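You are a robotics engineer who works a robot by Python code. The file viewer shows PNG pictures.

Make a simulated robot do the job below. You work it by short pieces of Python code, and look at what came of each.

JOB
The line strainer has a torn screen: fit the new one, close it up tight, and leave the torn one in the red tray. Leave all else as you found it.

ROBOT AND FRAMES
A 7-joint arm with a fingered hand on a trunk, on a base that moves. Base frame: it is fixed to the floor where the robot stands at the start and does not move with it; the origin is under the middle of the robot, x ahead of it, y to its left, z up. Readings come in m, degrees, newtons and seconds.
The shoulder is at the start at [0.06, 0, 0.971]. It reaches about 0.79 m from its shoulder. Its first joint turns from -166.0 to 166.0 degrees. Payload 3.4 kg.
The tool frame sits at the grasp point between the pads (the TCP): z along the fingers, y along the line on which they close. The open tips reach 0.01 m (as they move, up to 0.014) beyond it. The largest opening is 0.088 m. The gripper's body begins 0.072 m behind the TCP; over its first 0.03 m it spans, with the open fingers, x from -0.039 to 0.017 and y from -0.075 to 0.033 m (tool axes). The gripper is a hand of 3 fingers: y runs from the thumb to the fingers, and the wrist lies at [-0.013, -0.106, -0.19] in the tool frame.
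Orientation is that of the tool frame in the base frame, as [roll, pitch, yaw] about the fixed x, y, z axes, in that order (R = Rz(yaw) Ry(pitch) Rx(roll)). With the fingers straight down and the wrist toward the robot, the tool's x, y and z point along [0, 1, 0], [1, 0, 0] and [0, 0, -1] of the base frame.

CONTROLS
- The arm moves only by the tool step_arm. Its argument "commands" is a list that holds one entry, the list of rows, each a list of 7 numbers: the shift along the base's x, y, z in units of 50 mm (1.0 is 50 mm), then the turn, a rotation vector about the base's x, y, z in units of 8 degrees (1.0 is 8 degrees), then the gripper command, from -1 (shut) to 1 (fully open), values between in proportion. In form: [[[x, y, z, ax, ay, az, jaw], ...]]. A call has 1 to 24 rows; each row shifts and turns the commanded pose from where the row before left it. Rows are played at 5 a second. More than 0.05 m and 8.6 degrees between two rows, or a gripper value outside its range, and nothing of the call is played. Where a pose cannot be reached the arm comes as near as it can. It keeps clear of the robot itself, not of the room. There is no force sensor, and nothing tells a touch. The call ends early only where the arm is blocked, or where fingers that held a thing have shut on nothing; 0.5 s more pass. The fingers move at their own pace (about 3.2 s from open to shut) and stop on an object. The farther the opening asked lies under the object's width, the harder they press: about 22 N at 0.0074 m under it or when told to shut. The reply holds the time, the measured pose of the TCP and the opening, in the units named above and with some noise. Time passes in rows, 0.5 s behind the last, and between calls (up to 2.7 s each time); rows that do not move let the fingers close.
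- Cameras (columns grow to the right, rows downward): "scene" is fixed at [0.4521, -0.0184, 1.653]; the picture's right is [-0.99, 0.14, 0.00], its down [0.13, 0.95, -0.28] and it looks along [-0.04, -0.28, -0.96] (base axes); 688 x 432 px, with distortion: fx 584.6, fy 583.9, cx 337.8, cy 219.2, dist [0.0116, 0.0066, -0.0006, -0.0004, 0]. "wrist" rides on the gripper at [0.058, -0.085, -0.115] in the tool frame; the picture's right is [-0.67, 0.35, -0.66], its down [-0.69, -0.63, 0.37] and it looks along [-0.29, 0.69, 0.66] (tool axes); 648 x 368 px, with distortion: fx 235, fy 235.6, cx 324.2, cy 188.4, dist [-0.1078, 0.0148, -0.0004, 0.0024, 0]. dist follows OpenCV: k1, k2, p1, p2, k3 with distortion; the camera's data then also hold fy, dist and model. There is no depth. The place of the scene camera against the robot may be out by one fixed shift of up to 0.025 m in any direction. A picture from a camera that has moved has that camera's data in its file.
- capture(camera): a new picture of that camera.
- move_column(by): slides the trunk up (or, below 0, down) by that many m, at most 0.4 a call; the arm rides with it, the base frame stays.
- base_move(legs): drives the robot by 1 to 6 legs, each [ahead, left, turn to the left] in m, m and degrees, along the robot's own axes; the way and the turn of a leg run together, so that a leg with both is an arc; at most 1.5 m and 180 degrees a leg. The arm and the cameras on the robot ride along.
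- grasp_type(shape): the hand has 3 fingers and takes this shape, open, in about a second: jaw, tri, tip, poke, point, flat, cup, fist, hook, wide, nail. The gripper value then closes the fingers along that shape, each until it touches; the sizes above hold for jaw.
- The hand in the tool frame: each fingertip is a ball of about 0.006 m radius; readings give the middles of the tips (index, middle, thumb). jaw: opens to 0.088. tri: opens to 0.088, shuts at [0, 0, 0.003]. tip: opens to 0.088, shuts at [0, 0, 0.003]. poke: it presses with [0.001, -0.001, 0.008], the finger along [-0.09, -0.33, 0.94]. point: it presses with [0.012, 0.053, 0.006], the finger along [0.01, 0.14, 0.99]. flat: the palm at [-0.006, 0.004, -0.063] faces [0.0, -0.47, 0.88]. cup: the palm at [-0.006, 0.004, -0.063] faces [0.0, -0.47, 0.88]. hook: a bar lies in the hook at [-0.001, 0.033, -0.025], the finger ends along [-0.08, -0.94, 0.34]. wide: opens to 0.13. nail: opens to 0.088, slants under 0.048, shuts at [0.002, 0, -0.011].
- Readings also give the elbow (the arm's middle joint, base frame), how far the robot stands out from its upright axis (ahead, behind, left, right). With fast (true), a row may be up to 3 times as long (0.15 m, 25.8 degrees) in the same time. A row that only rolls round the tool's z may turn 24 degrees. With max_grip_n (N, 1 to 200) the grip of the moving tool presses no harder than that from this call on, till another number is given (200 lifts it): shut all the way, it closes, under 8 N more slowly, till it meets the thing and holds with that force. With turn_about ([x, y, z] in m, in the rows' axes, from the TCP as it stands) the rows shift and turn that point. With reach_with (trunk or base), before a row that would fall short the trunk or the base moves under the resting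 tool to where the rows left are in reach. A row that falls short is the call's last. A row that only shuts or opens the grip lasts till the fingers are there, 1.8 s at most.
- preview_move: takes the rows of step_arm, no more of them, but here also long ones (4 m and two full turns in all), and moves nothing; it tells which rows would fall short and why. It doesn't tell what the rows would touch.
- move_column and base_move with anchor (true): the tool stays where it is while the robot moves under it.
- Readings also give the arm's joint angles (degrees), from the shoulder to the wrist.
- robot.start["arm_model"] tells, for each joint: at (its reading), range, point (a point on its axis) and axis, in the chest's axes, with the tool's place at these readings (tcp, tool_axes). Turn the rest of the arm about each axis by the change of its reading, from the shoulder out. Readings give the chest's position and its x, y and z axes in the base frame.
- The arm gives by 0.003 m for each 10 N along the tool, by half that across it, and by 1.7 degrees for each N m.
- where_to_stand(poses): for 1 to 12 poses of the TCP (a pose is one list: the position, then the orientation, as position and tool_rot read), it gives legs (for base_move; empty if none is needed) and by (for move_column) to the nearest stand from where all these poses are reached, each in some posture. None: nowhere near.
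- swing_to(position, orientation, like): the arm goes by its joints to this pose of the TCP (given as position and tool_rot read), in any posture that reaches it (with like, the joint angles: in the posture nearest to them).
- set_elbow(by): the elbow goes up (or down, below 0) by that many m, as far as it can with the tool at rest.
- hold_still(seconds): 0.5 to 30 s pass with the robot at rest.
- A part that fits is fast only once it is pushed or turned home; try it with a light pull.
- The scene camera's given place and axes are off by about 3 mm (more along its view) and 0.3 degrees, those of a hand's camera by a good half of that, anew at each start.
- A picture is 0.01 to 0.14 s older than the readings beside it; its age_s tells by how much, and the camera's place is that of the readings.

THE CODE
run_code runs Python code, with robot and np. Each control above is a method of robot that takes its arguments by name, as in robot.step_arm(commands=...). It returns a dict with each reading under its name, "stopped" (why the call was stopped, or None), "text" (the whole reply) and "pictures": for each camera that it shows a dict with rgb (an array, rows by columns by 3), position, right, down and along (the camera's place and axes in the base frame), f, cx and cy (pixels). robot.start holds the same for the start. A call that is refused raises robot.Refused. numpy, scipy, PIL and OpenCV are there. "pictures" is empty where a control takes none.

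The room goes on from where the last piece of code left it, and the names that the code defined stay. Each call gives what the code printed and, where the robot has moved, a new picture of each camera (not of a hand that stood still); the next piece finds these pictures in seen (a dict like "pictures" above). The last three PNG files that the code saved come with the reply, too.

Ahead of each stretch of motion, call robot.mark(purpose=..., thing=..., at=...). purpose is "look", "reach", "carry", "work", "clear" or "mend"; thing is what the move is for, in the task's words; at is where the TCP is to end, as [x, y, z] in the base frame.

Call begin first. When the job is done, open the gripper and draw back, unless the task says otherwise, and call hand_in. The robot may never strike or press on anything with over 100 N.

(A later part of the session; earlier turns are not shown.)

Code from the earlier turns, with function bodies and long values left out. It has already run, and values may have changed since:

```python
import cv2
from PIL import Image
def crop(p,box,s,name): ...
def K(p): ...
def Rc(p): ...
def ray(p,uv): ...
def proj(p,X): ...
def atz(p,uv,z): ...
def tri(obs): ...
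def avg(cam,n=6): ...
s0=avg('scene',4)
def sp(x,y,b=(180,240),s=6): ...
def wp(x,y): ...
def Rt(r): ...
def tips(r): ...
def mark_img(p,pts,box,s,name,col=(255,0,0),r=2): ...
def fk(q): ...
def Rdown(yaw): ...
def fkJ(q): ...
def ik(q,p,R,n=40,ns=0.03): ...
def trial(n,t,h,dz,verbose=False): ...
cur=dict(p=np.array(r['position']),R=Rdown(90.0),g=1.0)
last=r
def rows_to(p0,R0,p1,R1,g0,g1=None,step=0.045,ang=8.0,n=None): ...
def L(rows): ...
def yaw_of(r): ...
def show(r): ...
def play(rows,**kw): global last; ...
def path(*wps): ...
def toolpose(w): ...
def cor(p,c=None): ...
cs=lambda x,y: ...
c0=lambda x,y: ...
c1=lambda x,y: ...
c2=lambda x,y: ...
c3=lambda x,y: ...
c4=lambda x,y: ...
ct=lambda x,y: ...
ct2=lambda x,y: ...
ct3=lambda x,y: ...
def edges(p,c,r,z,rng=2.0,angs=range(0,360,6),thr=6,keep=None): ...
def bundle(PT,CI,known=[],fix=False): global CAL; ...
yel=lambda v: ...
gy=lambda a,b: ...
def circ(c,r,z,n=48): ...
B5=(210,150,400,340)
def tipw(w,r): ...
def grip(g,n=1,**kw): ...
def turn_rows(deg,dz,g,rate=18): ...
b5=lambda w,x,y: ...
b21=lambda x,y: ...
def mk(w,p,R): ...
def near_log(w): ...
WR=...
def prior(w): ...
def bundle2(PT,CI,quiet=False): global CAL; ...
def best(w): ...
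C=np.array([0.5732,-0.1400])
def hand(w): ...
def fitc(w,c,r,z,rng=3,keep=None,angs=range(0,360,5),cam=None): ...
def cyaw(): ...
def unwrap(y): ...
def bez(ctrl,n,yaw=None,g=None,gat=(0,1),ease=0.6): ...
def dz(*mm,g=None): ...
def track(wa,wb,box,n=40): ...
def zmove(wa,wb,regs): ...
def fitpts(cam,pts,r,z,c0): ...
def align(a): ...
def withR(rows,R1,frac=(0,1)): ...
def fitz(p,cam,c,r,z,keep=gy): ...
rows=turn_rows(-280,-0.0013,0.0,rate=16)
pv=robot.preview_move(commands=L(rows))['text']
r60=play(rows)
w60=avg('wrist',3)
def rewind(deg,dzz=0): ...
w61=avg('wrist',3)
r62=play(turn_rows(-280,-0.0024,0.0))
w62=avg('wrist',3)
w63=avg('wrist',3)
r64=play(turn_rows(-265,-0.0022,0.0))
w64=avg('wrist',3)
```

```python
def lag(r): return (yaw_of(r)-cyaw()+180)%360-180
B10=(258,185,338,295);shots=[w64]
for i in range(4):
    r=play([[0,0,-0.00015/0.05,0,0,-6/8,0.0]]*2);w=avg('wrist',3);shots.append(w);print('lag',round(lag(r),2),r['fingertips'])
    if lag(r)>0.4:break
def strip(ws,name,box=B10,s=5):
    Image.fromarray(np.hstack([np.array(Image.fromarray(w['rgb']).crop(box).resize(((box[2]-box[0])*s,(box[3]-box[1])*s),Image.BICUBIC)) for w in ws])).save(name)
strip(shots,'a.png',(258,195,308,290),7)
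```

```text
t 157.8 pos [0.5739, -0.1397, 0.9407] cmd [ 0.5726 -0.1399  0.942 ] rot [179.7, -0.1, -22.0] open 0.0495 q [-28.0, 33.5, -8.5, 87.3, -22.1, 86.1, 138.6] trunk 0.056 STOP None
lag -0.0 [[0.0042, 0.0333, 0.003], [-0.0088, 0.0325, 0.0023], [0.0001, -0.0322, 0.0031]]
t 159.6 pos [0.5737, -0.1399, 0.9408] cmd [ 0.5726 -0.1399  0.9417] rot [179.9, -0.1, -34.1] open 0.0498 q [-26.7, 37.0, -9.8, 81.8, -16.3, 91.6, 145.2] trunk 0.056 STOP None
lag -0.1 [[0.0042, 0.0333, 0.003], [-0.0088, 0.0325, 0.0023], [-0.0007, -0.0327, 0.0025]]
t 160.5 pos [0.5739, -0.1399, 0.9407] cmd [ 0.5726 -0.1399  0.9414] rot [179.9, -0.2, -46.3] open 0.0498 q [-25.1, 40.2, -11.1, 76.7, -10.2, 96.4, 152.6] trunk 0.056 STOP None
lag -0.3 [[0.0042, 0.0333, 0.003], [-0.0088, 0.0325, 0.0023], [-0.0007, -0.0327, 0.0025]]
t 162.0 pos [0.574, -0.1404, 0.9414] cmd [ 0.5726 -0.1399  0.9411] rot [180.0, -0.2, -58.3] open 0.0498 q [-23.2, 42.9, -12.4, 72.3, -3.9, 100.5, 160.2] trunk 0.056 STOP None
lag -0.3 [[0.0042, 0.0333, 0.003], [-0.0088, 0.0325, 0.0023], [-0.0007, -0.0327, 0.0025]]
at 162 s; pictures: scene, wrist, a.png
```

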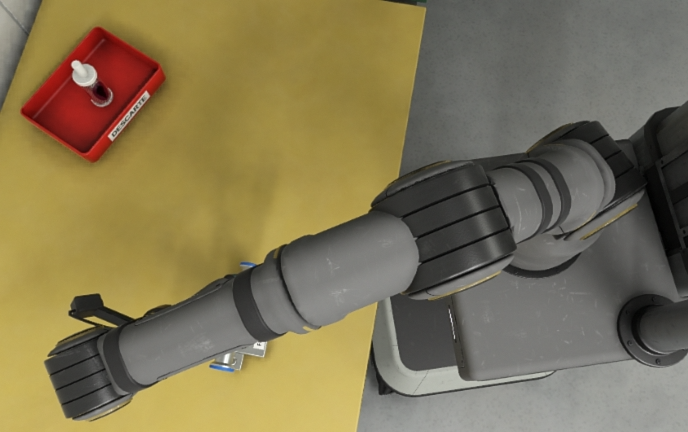

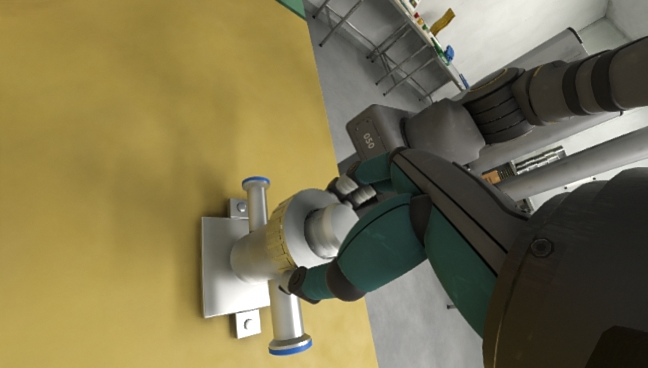

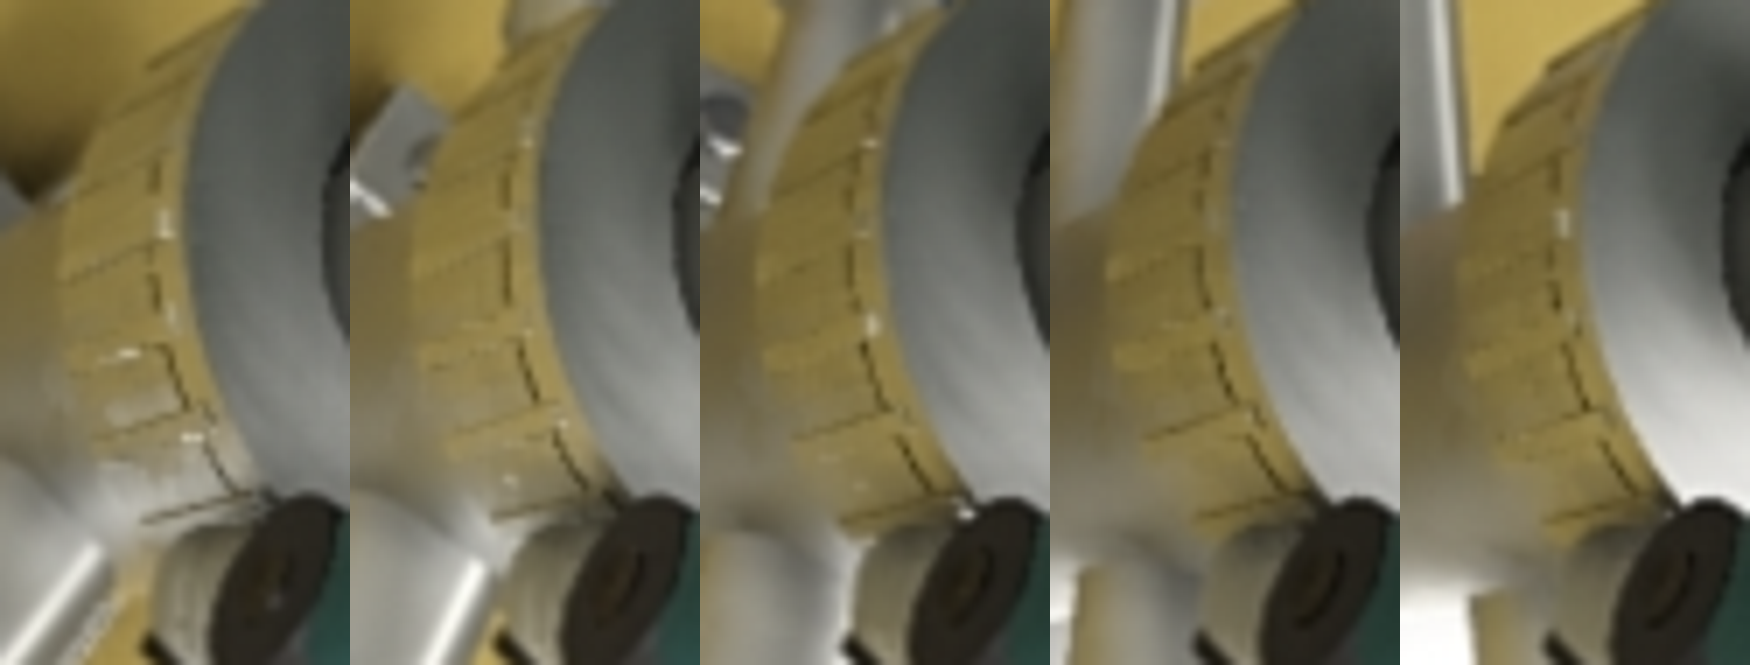

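```python
rewind(110,0.0005)
robot.mark(purpose='work',thing='line strainer ring nut',at=[*C,0.942])
r=grip(0.0,2);shots=[avg('wrist',3)];l0=lag(r);print(l0,r['fingertips'])
for a in(20,10,10,10):
    r=play([[0,0,-0.00005/0.05,0,0,-5/8,0.0]]*(a//5));w=avg('wrist',3);shots.append(w);print('lag',round(lag(r),2),r['fingertips'])
    if lag(r)>l0+0.6:break
strip(shots,'a.png',(258,195,308,295),7)
```

```text
t 164.4 pos [0.574, -0.1388, 0.9419] cmd [ 0.5726 -0.1399  0.9411] rot [179.9, -0.2, -58.4] open 0.0805 q [-23.2, 43.0, -12.4, 72.1, -3.9, 100.8, 160.3] trunk 0.056 STOP None
t 166.2 pos [0.5731, -0.1397, 0.9433] cmd [ 0.5726 -0.1399  0.9416] rot [179.7, -0.3, 52.1] open 0.0805 q [-28.4, 8.3, -7.3, 123.4, -52.0, 39.7, 98.0] trunk 0.056 STOP None
t 168.0 pos [0.5731, -0.1392, 0.9432] cmd [ 0.5726 -0.1399  0.9416] rot [179.7, -0.2, 52.0] open 0.048 q [-28.4, 8.3, -7.3, 123.4, -51.8, 39.7, 98.0] trunk 0.056 STOP None
-5.684341886080802e-14 [[0.0046, 0.0335, 0.0033], [-0.0106, 0.0327, 0.0027], [-0.0004, -0.032, 0.0031]]
t 169.3 pos [0.5734, -0.1392, 0.9429] cmd [ 0.5726 -0.1399  0.9414] rot [-180.0, 0.2, 31.9] open 0.0494 q [-30.3, 14.8, -6.9, 114.7, -44.6, 54.2, 109.9] trunk 0.056 STOP None
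lag -0.1 [[0.0059, 0.0329, 0.0028], [-0.009, 0.0328, 0.0035], [0.0, -0.0317, 0.0019]]
t 170.1 pos [0.5734, -0.1401, 0.9421] cmd [ 0.5726 -0.1399  0.9413] rot [179.8, 0.0, 21.8] open 0.0498 q [-31.0, 18.3, -7.2, 110.0, -40.7, 60.9, 115.7] trunk 0.056 STOP None
lag -0.2 [[0.0041, 0.0331, 0.0034], [-0.009, 0.0328, 0.0035], [0.0005, -0.0323, 0.0031]]
t 170.9 pos [0.5738, -0.14, 0.942] cmd [ 0.5726 -0.1399  0.9412] rot [179.8, 0.2, 11.8] open 0.0498 q [-31.3, 21.9, -7.7, 104.8, -36.6, 67.2, 120.7] trunk 0.056 STOP None
lag -0.2 [[0.0041, 0.0331, 0.0034], [-0.009, 0.0328, 0.0035], [0.0005, -0.0323, 0.0031]]
t 171.7 pos [0.5738, -0.1387, 0.9427] cmd [ 0.5726 -0.1399  0.9411] rot [179.8, 0.0, 2.1] open 0.0495 q [-31.2, 25.4, -8.4, 99.6, -32.4, 72.9, 125.6] trunk 0.056 STOP None
lag 0.1 [[0.0067, 0.0329, 0.0033], [-0.009, 0.0328, 0.0035], [-0.0013, -0.0318, 0.0017]]
at 172 s; pictures: scene, wrist, a.png
```

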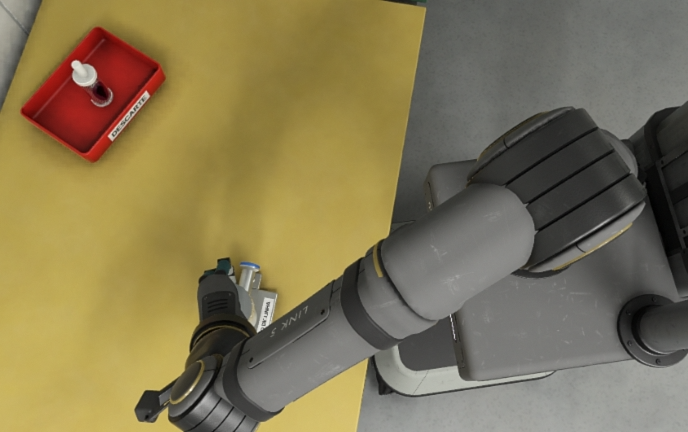

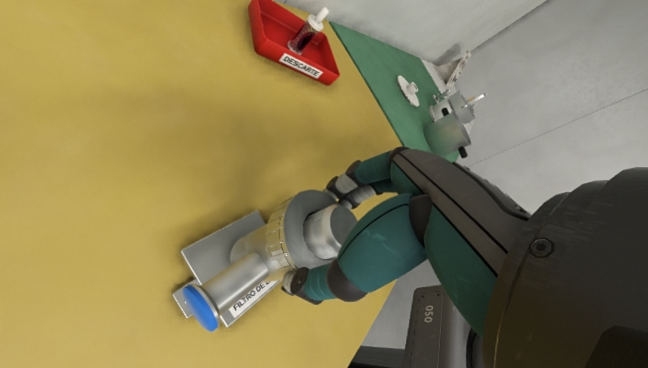

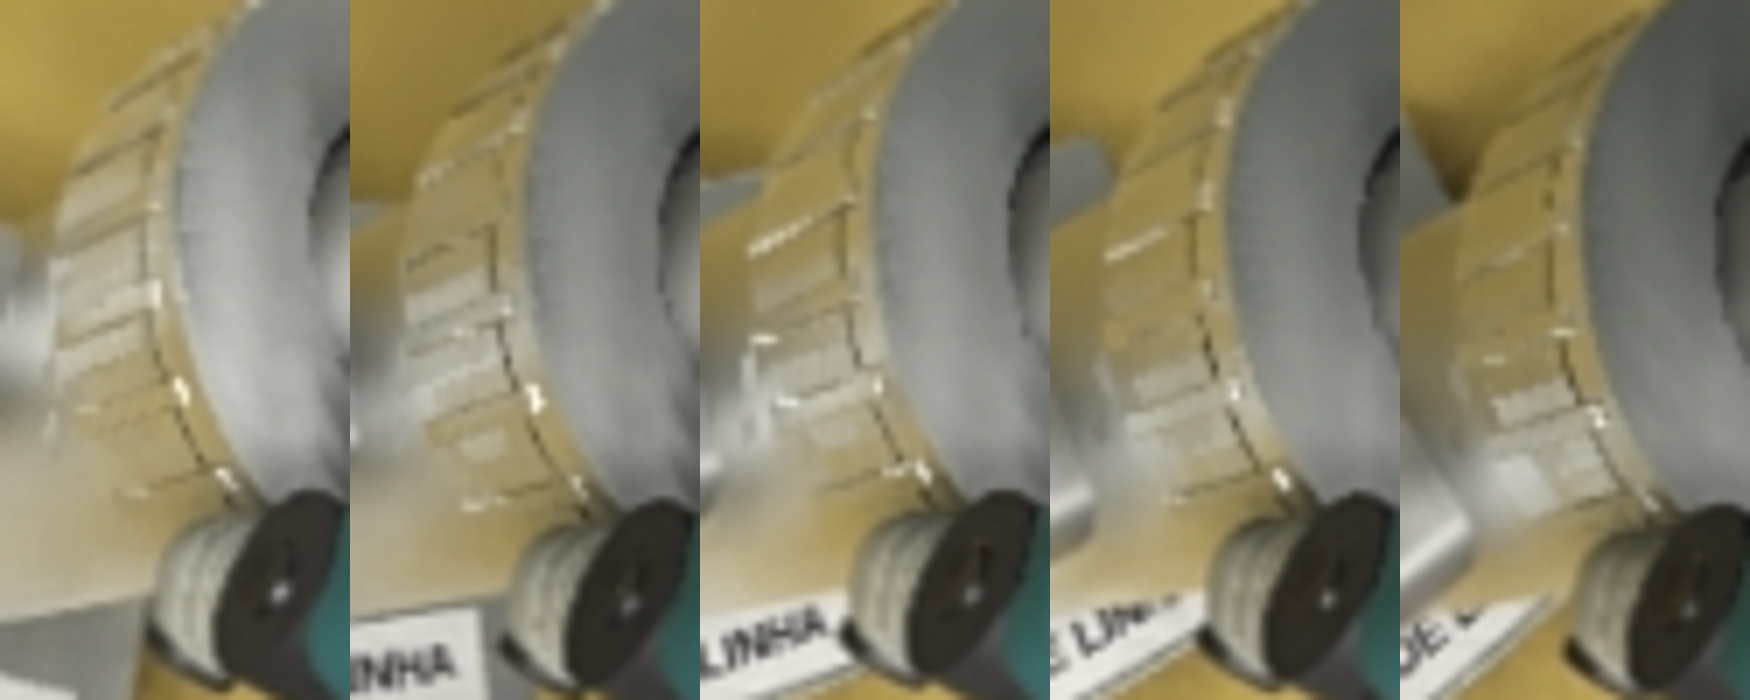

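```python
shots2=[shots[-1]]
for a in(6,6):
    r=play([[0,0,0,0,0,-3/8,0.0]]*2);w=avg('wrist',4);shots2.append(w);print('lag',round(lag(r),2),r['fingertips'])
strip(shots2,'a.png',(258,175,368,305),5)
def unroll(w,z0=-0.004,z1=0.009):
    h=cor(hand(w));a=np.radians(np.arange(-85,15,0.125));zs=np.linspace(z0,z1,80)
    X=np.array([[0.0305*np.cos(t)-0.0005,0.0305*np.sin(t),z] for z in zs for t in a]);U=proj(h,X).reshape(len(zs),len(a),2).astype(np.float32)
    return cv2.remap(w['rgb'],U[...,0],U[...,1],cv2.INTER_CUBIC)
Image.fromarray(np.vstack([unroll(w) for w in shots+shots2[1:]])).save('b.png')
```

```text
t 172.5 pos [0.5739, -0.1387, 0.9427] cmd [ 0.5726 -0.1399  0.9411] rot [179.7, -0.2, -3.5] open 0.0493 q [-30.9, 27.4, -8.8, 96.7, -29.9, 76.1, 128.4] trunk 0.056 STOP None
lag 0.5 [[0.0057, 0.0332, 0.0035], [-0.0098, 0.0329, 0.003], [-0.0029, -0.0321, 0.0025]]
t 173.3 pos [0.5735, -0.1388, 0.9432] cmd [ 0.5726 -0.1399  0.9411] rot [179.6, -0.1, -9.4] open 0.0493 q [-30.7, 29.4, -9.3, 93.8, -27.3, 79.4, 131.5] trunk 0.056 STOP None
lag 0.6 [[0.0057, 0.0332, 0.0035], [-0.01, 0.0317, 0.0031], [-0.0014, -0.0318, 0.0016]]
at 173 s; pictures: scene, wrist, a.png, b.png
```

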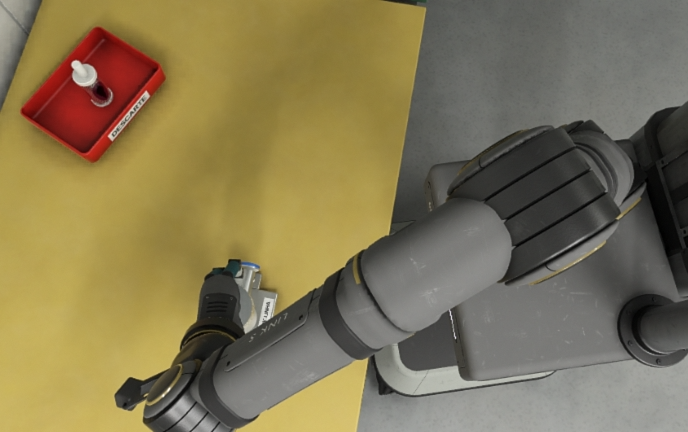

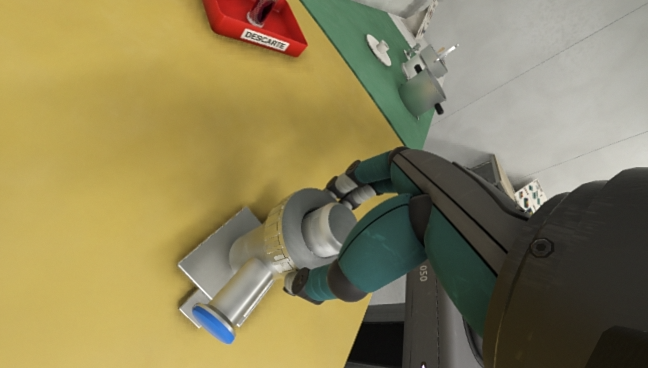

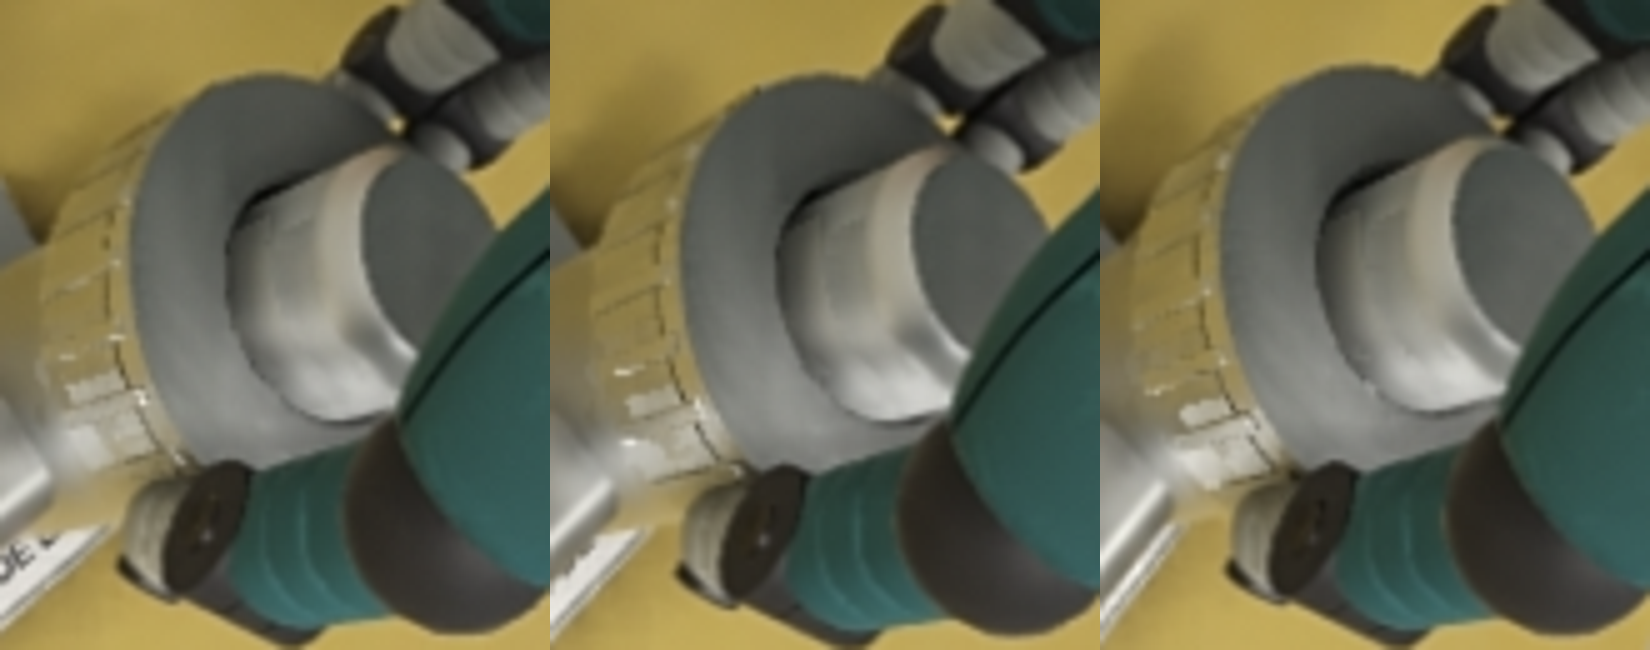

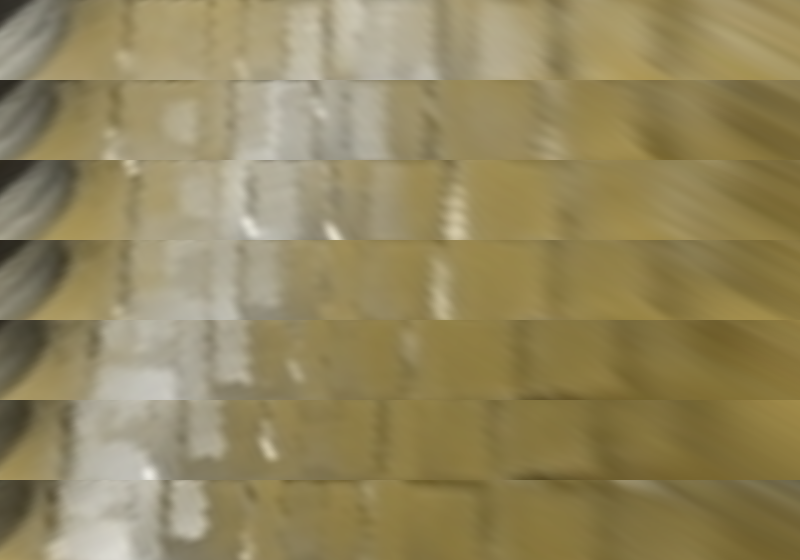

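```python
for a in(6,6):
    r=play([[0,0,0,0,0,-3/8,0.0]]*2);w=avg('wrist',4);shots2.append(w);print('lag',round(lag(r),2),r['fingertips'])
strip(shots2[-3:],'a.png',(258,175,368,305),5)
Image.fromarray(np.vstack([unroll(w) for w in shots[-2:]+shots2[1:]])).save('b.png')
```

```text
t 174.2 pos [0.5736, -0.1388, 0.9432] cmd [ 0.5726 -0.1399  0.9411] rot [179.6, 0.0, -15.6] open 0.0495 q [-30.2, 31.6, -9.9, 90.4, -24.4, 82.8, 134.6] trunk 0.056 STOP None
lag 0.4 [[0.0047, 0.0329, 0.0049], [-0.0082, 0.0339, 0.0029], [-0.0014, -0.0318, 0.0016]]
t 175.0 pos [0.5715, -0.1383, 0.9418] cmd [ 0.5726 -0.1399  0.9411] rot [179.6, 0.1, -21.0] open 0.0497 q [-29.7, 33.3, -10.4, 87.8, -21.7, 85.6, 137.4] trunk 0.056 STOP None
lag 1.0 [[0.0047, 0.0342, 0.0039], [-0.0086, 0.0333, 0.0048], [-0.0014, -0.0318, 0.0016]]
at 175 s; pictures: scene, wrist, a.png, b.png
```

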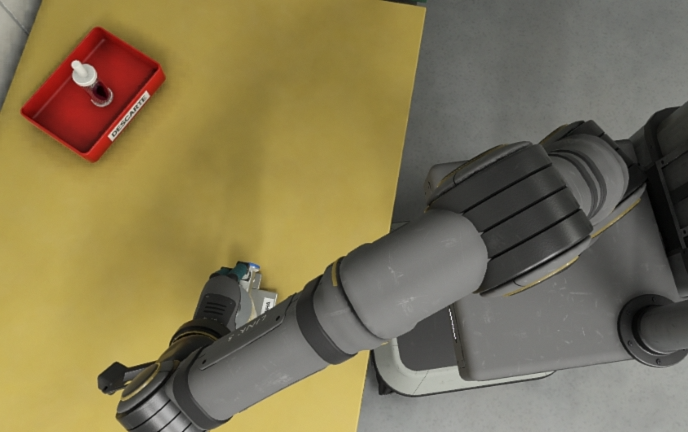

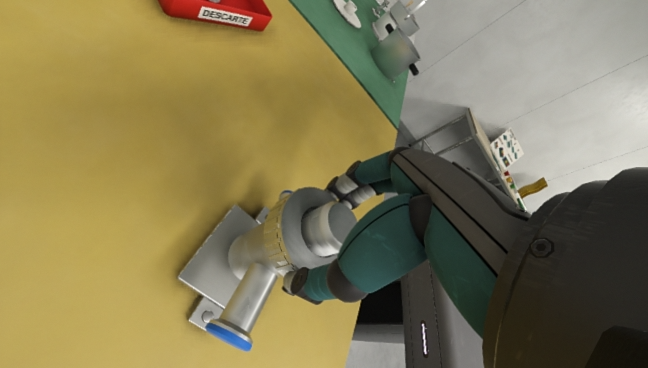

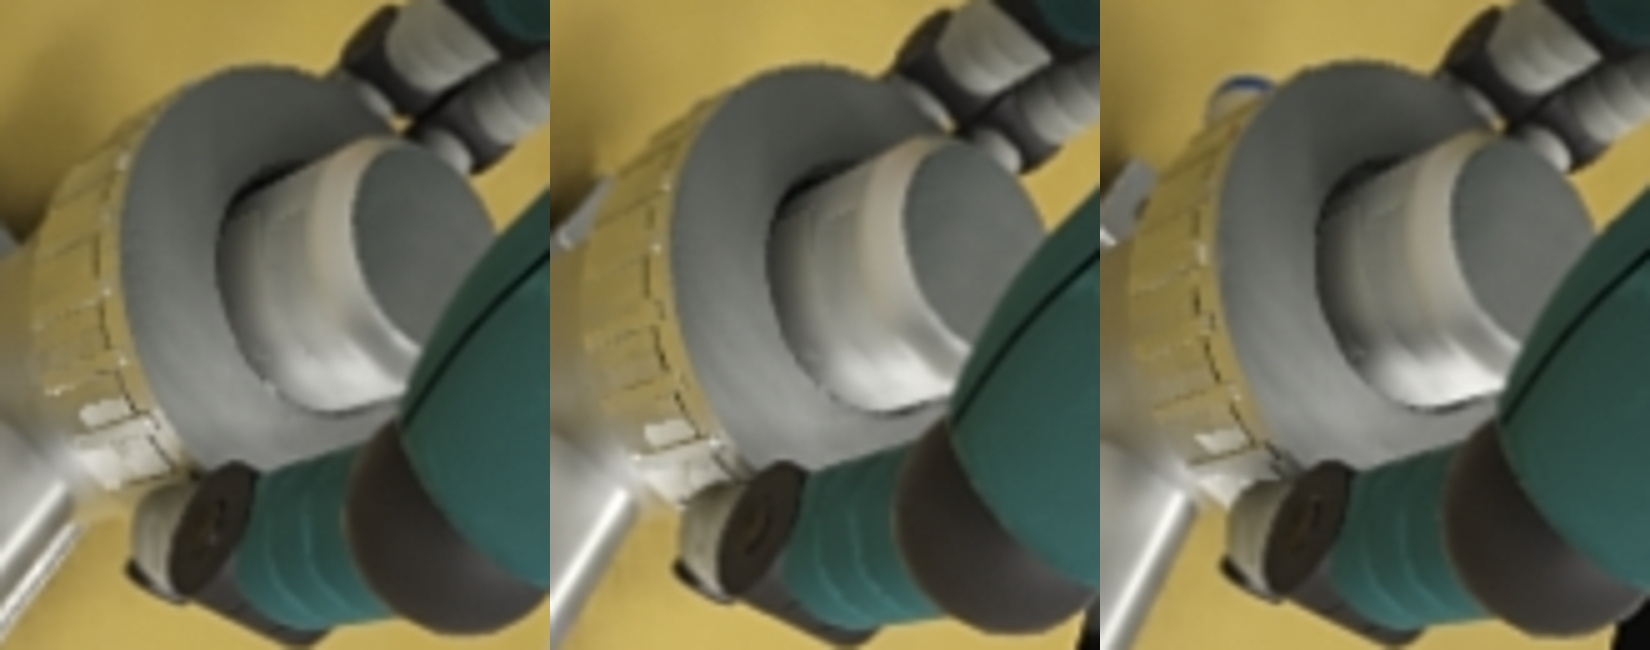

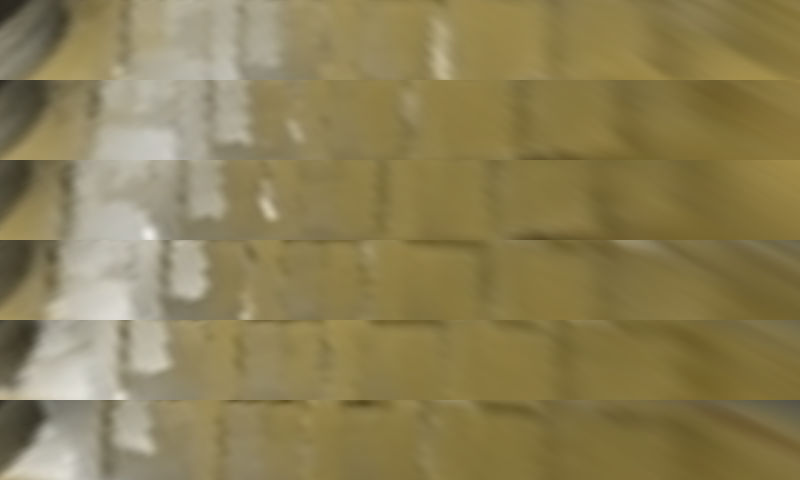

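```python
for a in(6,6):
    r=play([[0,0,0,0,0,-3/8,-0.35]]*2);w=avg('wrist',4);shots2.append(w);print('lag',round(lag(r),2),r['fingertips'])
def unroll2(w):
    h=cor(hand(w));E=edges(hand(w),[0,0],0.0292,-0.0075,3,angs=range(-60,85,3),keep=lambda a,b:yel(a)<22 and yel(b)>30)
    c=fitpts(h,[u for _,u in E],0.0293,-0.0075,[0,0])[0];R=toolpose(w)[1];yw=np.degrees(np.arctan2(R[1,0],R[0,0]))
    aw=np.arange(-20,80,0.1);a=np.radians(yw-aw);zs=np.linspace(-0.003,0.009,70)
    X=np.array([[0.0305*np.cos(t)+c[0],0.0305*np.sin(t)+c[1],z] for z in zs for t in a]);U=proj(h,X).reshape(len(zs),len(a),2).astype(np.float32);print(c,round(yw,1),len(E))
    return cv2.remap(w['rgb'],U[...,0],U[...,1],cv2.INTER_CUBIC)
Image.fromarray(np.vstack([unroll2(w) for w in shots[-2:]+shots2[1:]])).save('b.png')
strip(shots2[-3:],'a.png',(258,175,368,305),5)
```

```text
t 176.0 pos [0.5711, -0.1379, 0.9418] cmd [ 0.5726 -0.1399  0.9411] rot [179.8, 0.1, -27.5] open 0.0465 q [-28.9, 35.1, -11.0, 84.9, -18.4, 88.5, 140.8] trunk 0.056 STOP None
lag 0.5 [[0.0023, 0.0321, 0.0019], [-0.0095, 0.0309, 0.0031], [0.0031, -0.032, 0.0031]]
t 176.8 pos [0.5725, -0.1378, 0.9418] cmd [ 0.5726 -0.1399  0.9411] rot [179.8, 0.1, -33.4] open 0.0468 q [-28.2, 37.0, -11.7, 81.9, -15.7, 91.4, 144.0] trunk 0.056 STOP None
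lag 0.6 [[0.0036, 0.0335, 0.0041], [-0.0101, 0.0319, 0.0024], [0.0011, -0.0324, 0.0021]]
[0.0003 0.0004] 11.7 36
[-0.0004  0.0006] 2.0 39
[-0.0005  0.0006] -3.5 41
[0.0009 0.001 ] -9.5 39
[0.0009 0.0012] -15.6 40
[0.0016 0.0013] -20.9 31
[0.003  0.0011] -27.5 13
[0.0014 0.0013] -33.3 39
at 177 s; pictures: scene, wrist, b.png, a.png
```

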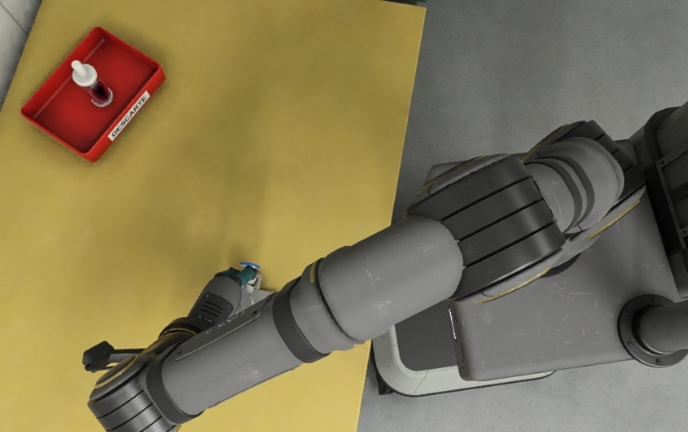

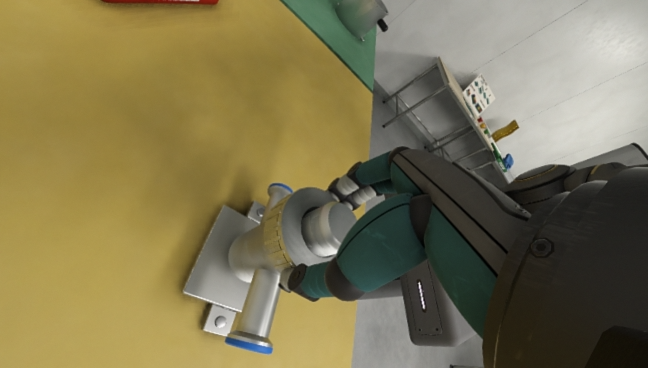

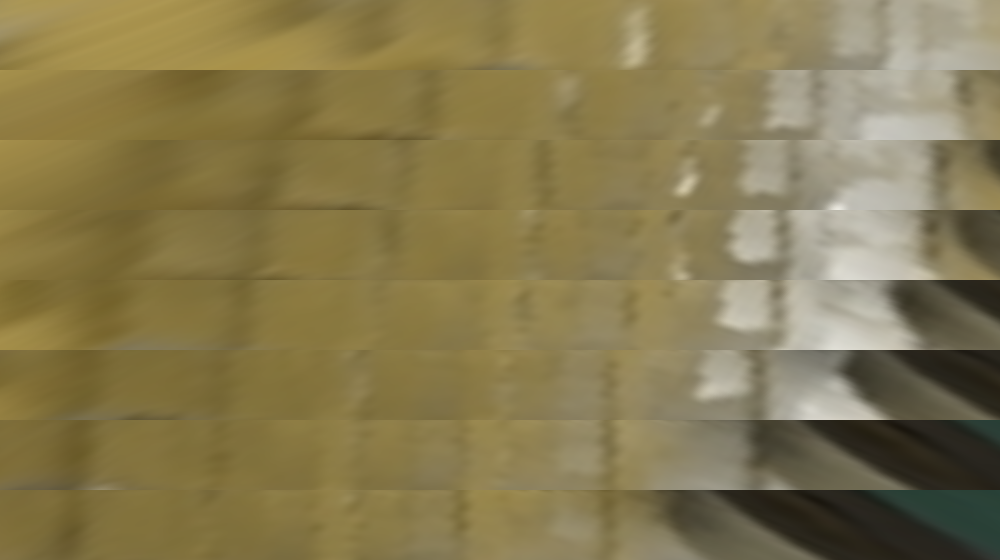

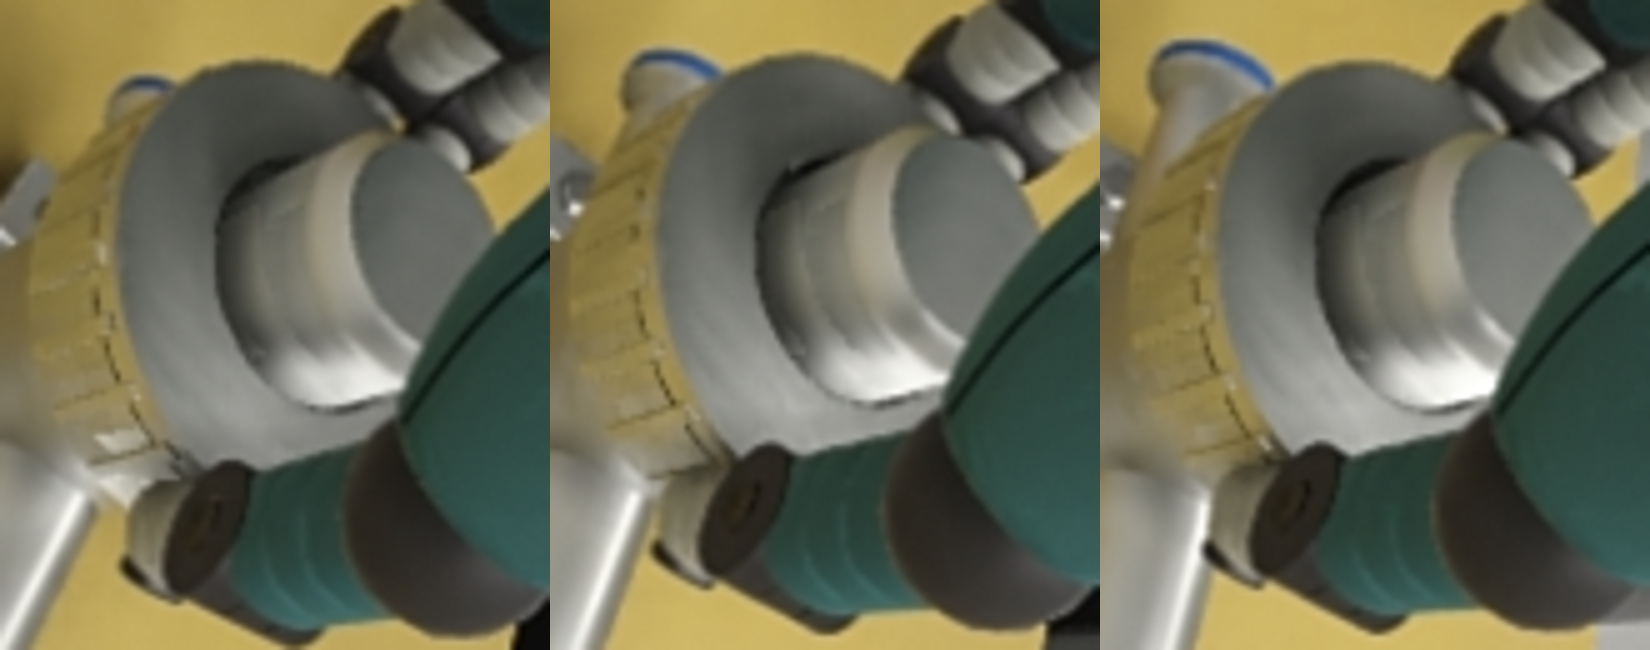

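```python
END=[0.46,-0.30,1.09]
robot.mark(purpose='clear',thing='line strainer ring nut',at=END)
grip(1.0,1)
assert last['opening']>0.075
r0=dz(10,18,22);sv=cur['p'].copy();cur['p']=sv+[0,0,0.05]
rows=bez([[*C,1.07],END],8,yaw=25,ease=0.3);cur['p']=sv
pv=robot.preview_move(commands=L(r0+rows))['text'];assert pv.startswith('every'),pv
play(r0+rows);sE=avg('scene',6);wE=avg('wrist',3)
strip([s0,sE],'a.png',(190,255,290,380),8);strip([s0,sE],'b.png',(10,15,180,170),4)
print(fitz(s0,best(s0),C,0.03,0.9495),fitz(sE,best(sE),C,0.03,0.9495))
```

```text
t 179.0 pos [0.572, -0.1396, 0.9412] cmd [ 0.5726 -0.1399  0.9411] rot [179.8, 0.1, -34.3] open 0.0809 q [-28.0, 37.3, -11.8, 81.5, -15.2, 91.7, 144.6] trunk 0.056 STOP None
t 182.9 pos [0.4603, -0.3005, 1.0897] cmd [ 0.4593 -0.3001  1.089 ] rot [179.6, -0.1, 24.4] open 0.0809 q [-24.1, -27.8, -19.0, 128.0, -46.9, 71.6, 84.6] trunk 0.056 STOP None
(array([ 0.5732, -0.14  ,  0.03  ]), np.float64(0.00016), 29) (array([ 0.5731, -0.1399,  0.0301]), np.float64(0.00019), 29)
at 186 s; pictures: scene, wrist, a.png, b.png
```

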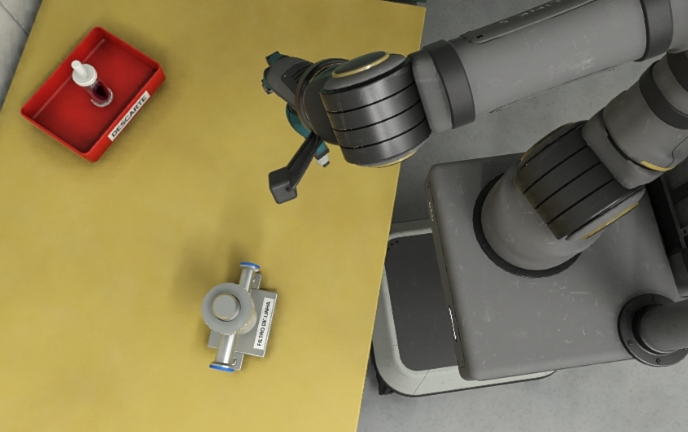

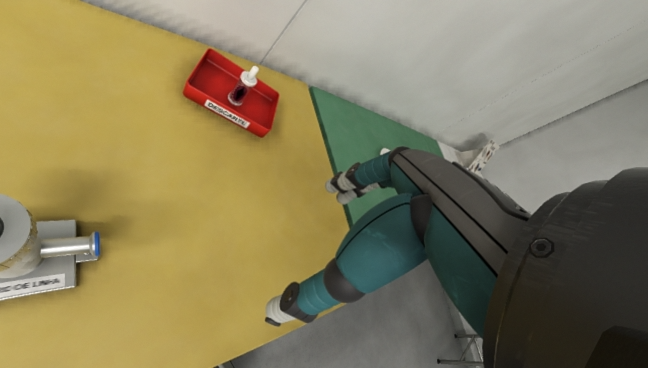

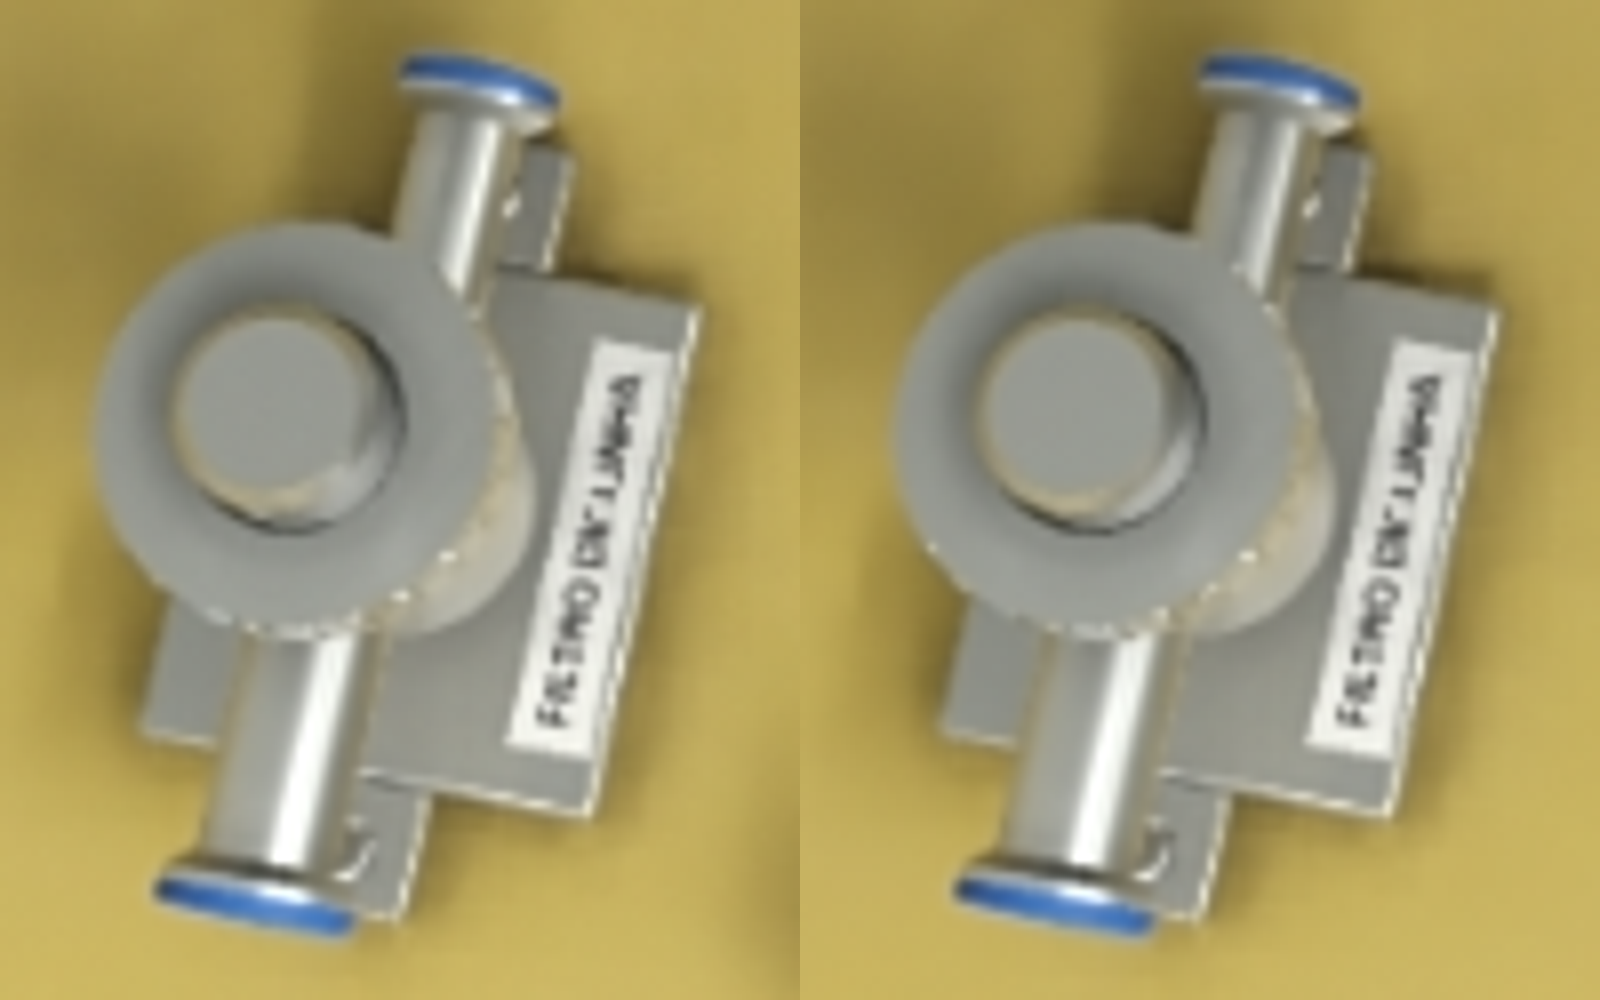

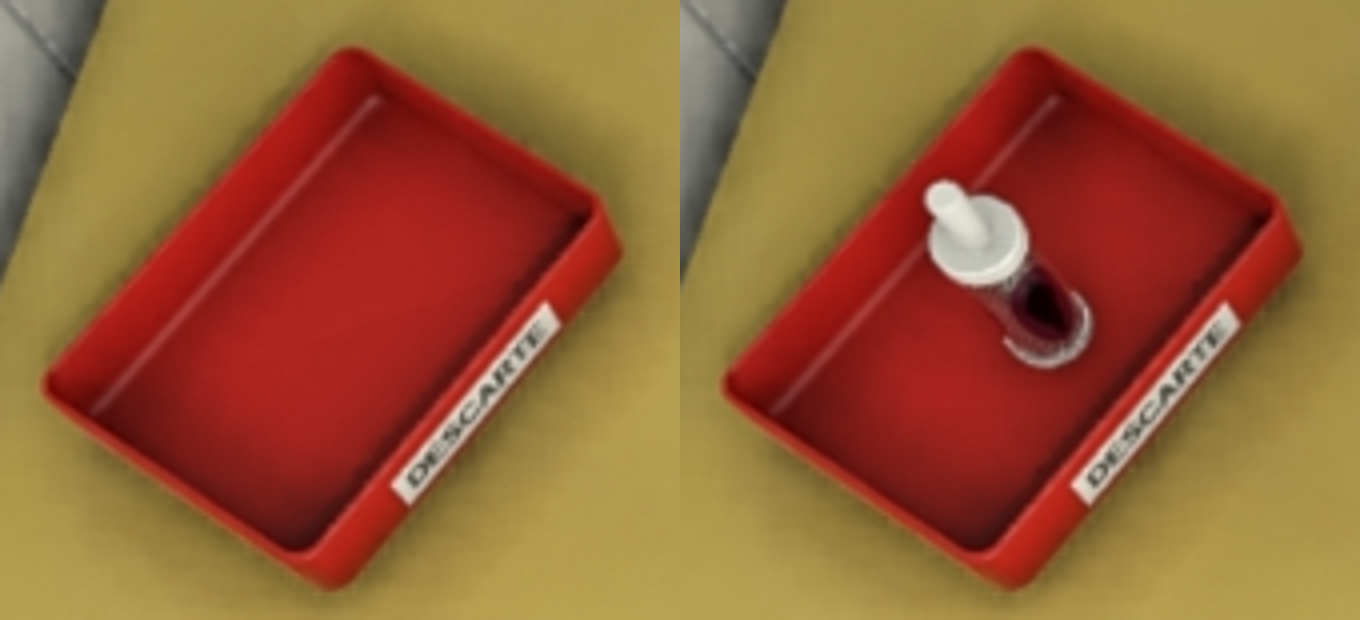

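Request:
hand_in()

```text
Handed in.
```

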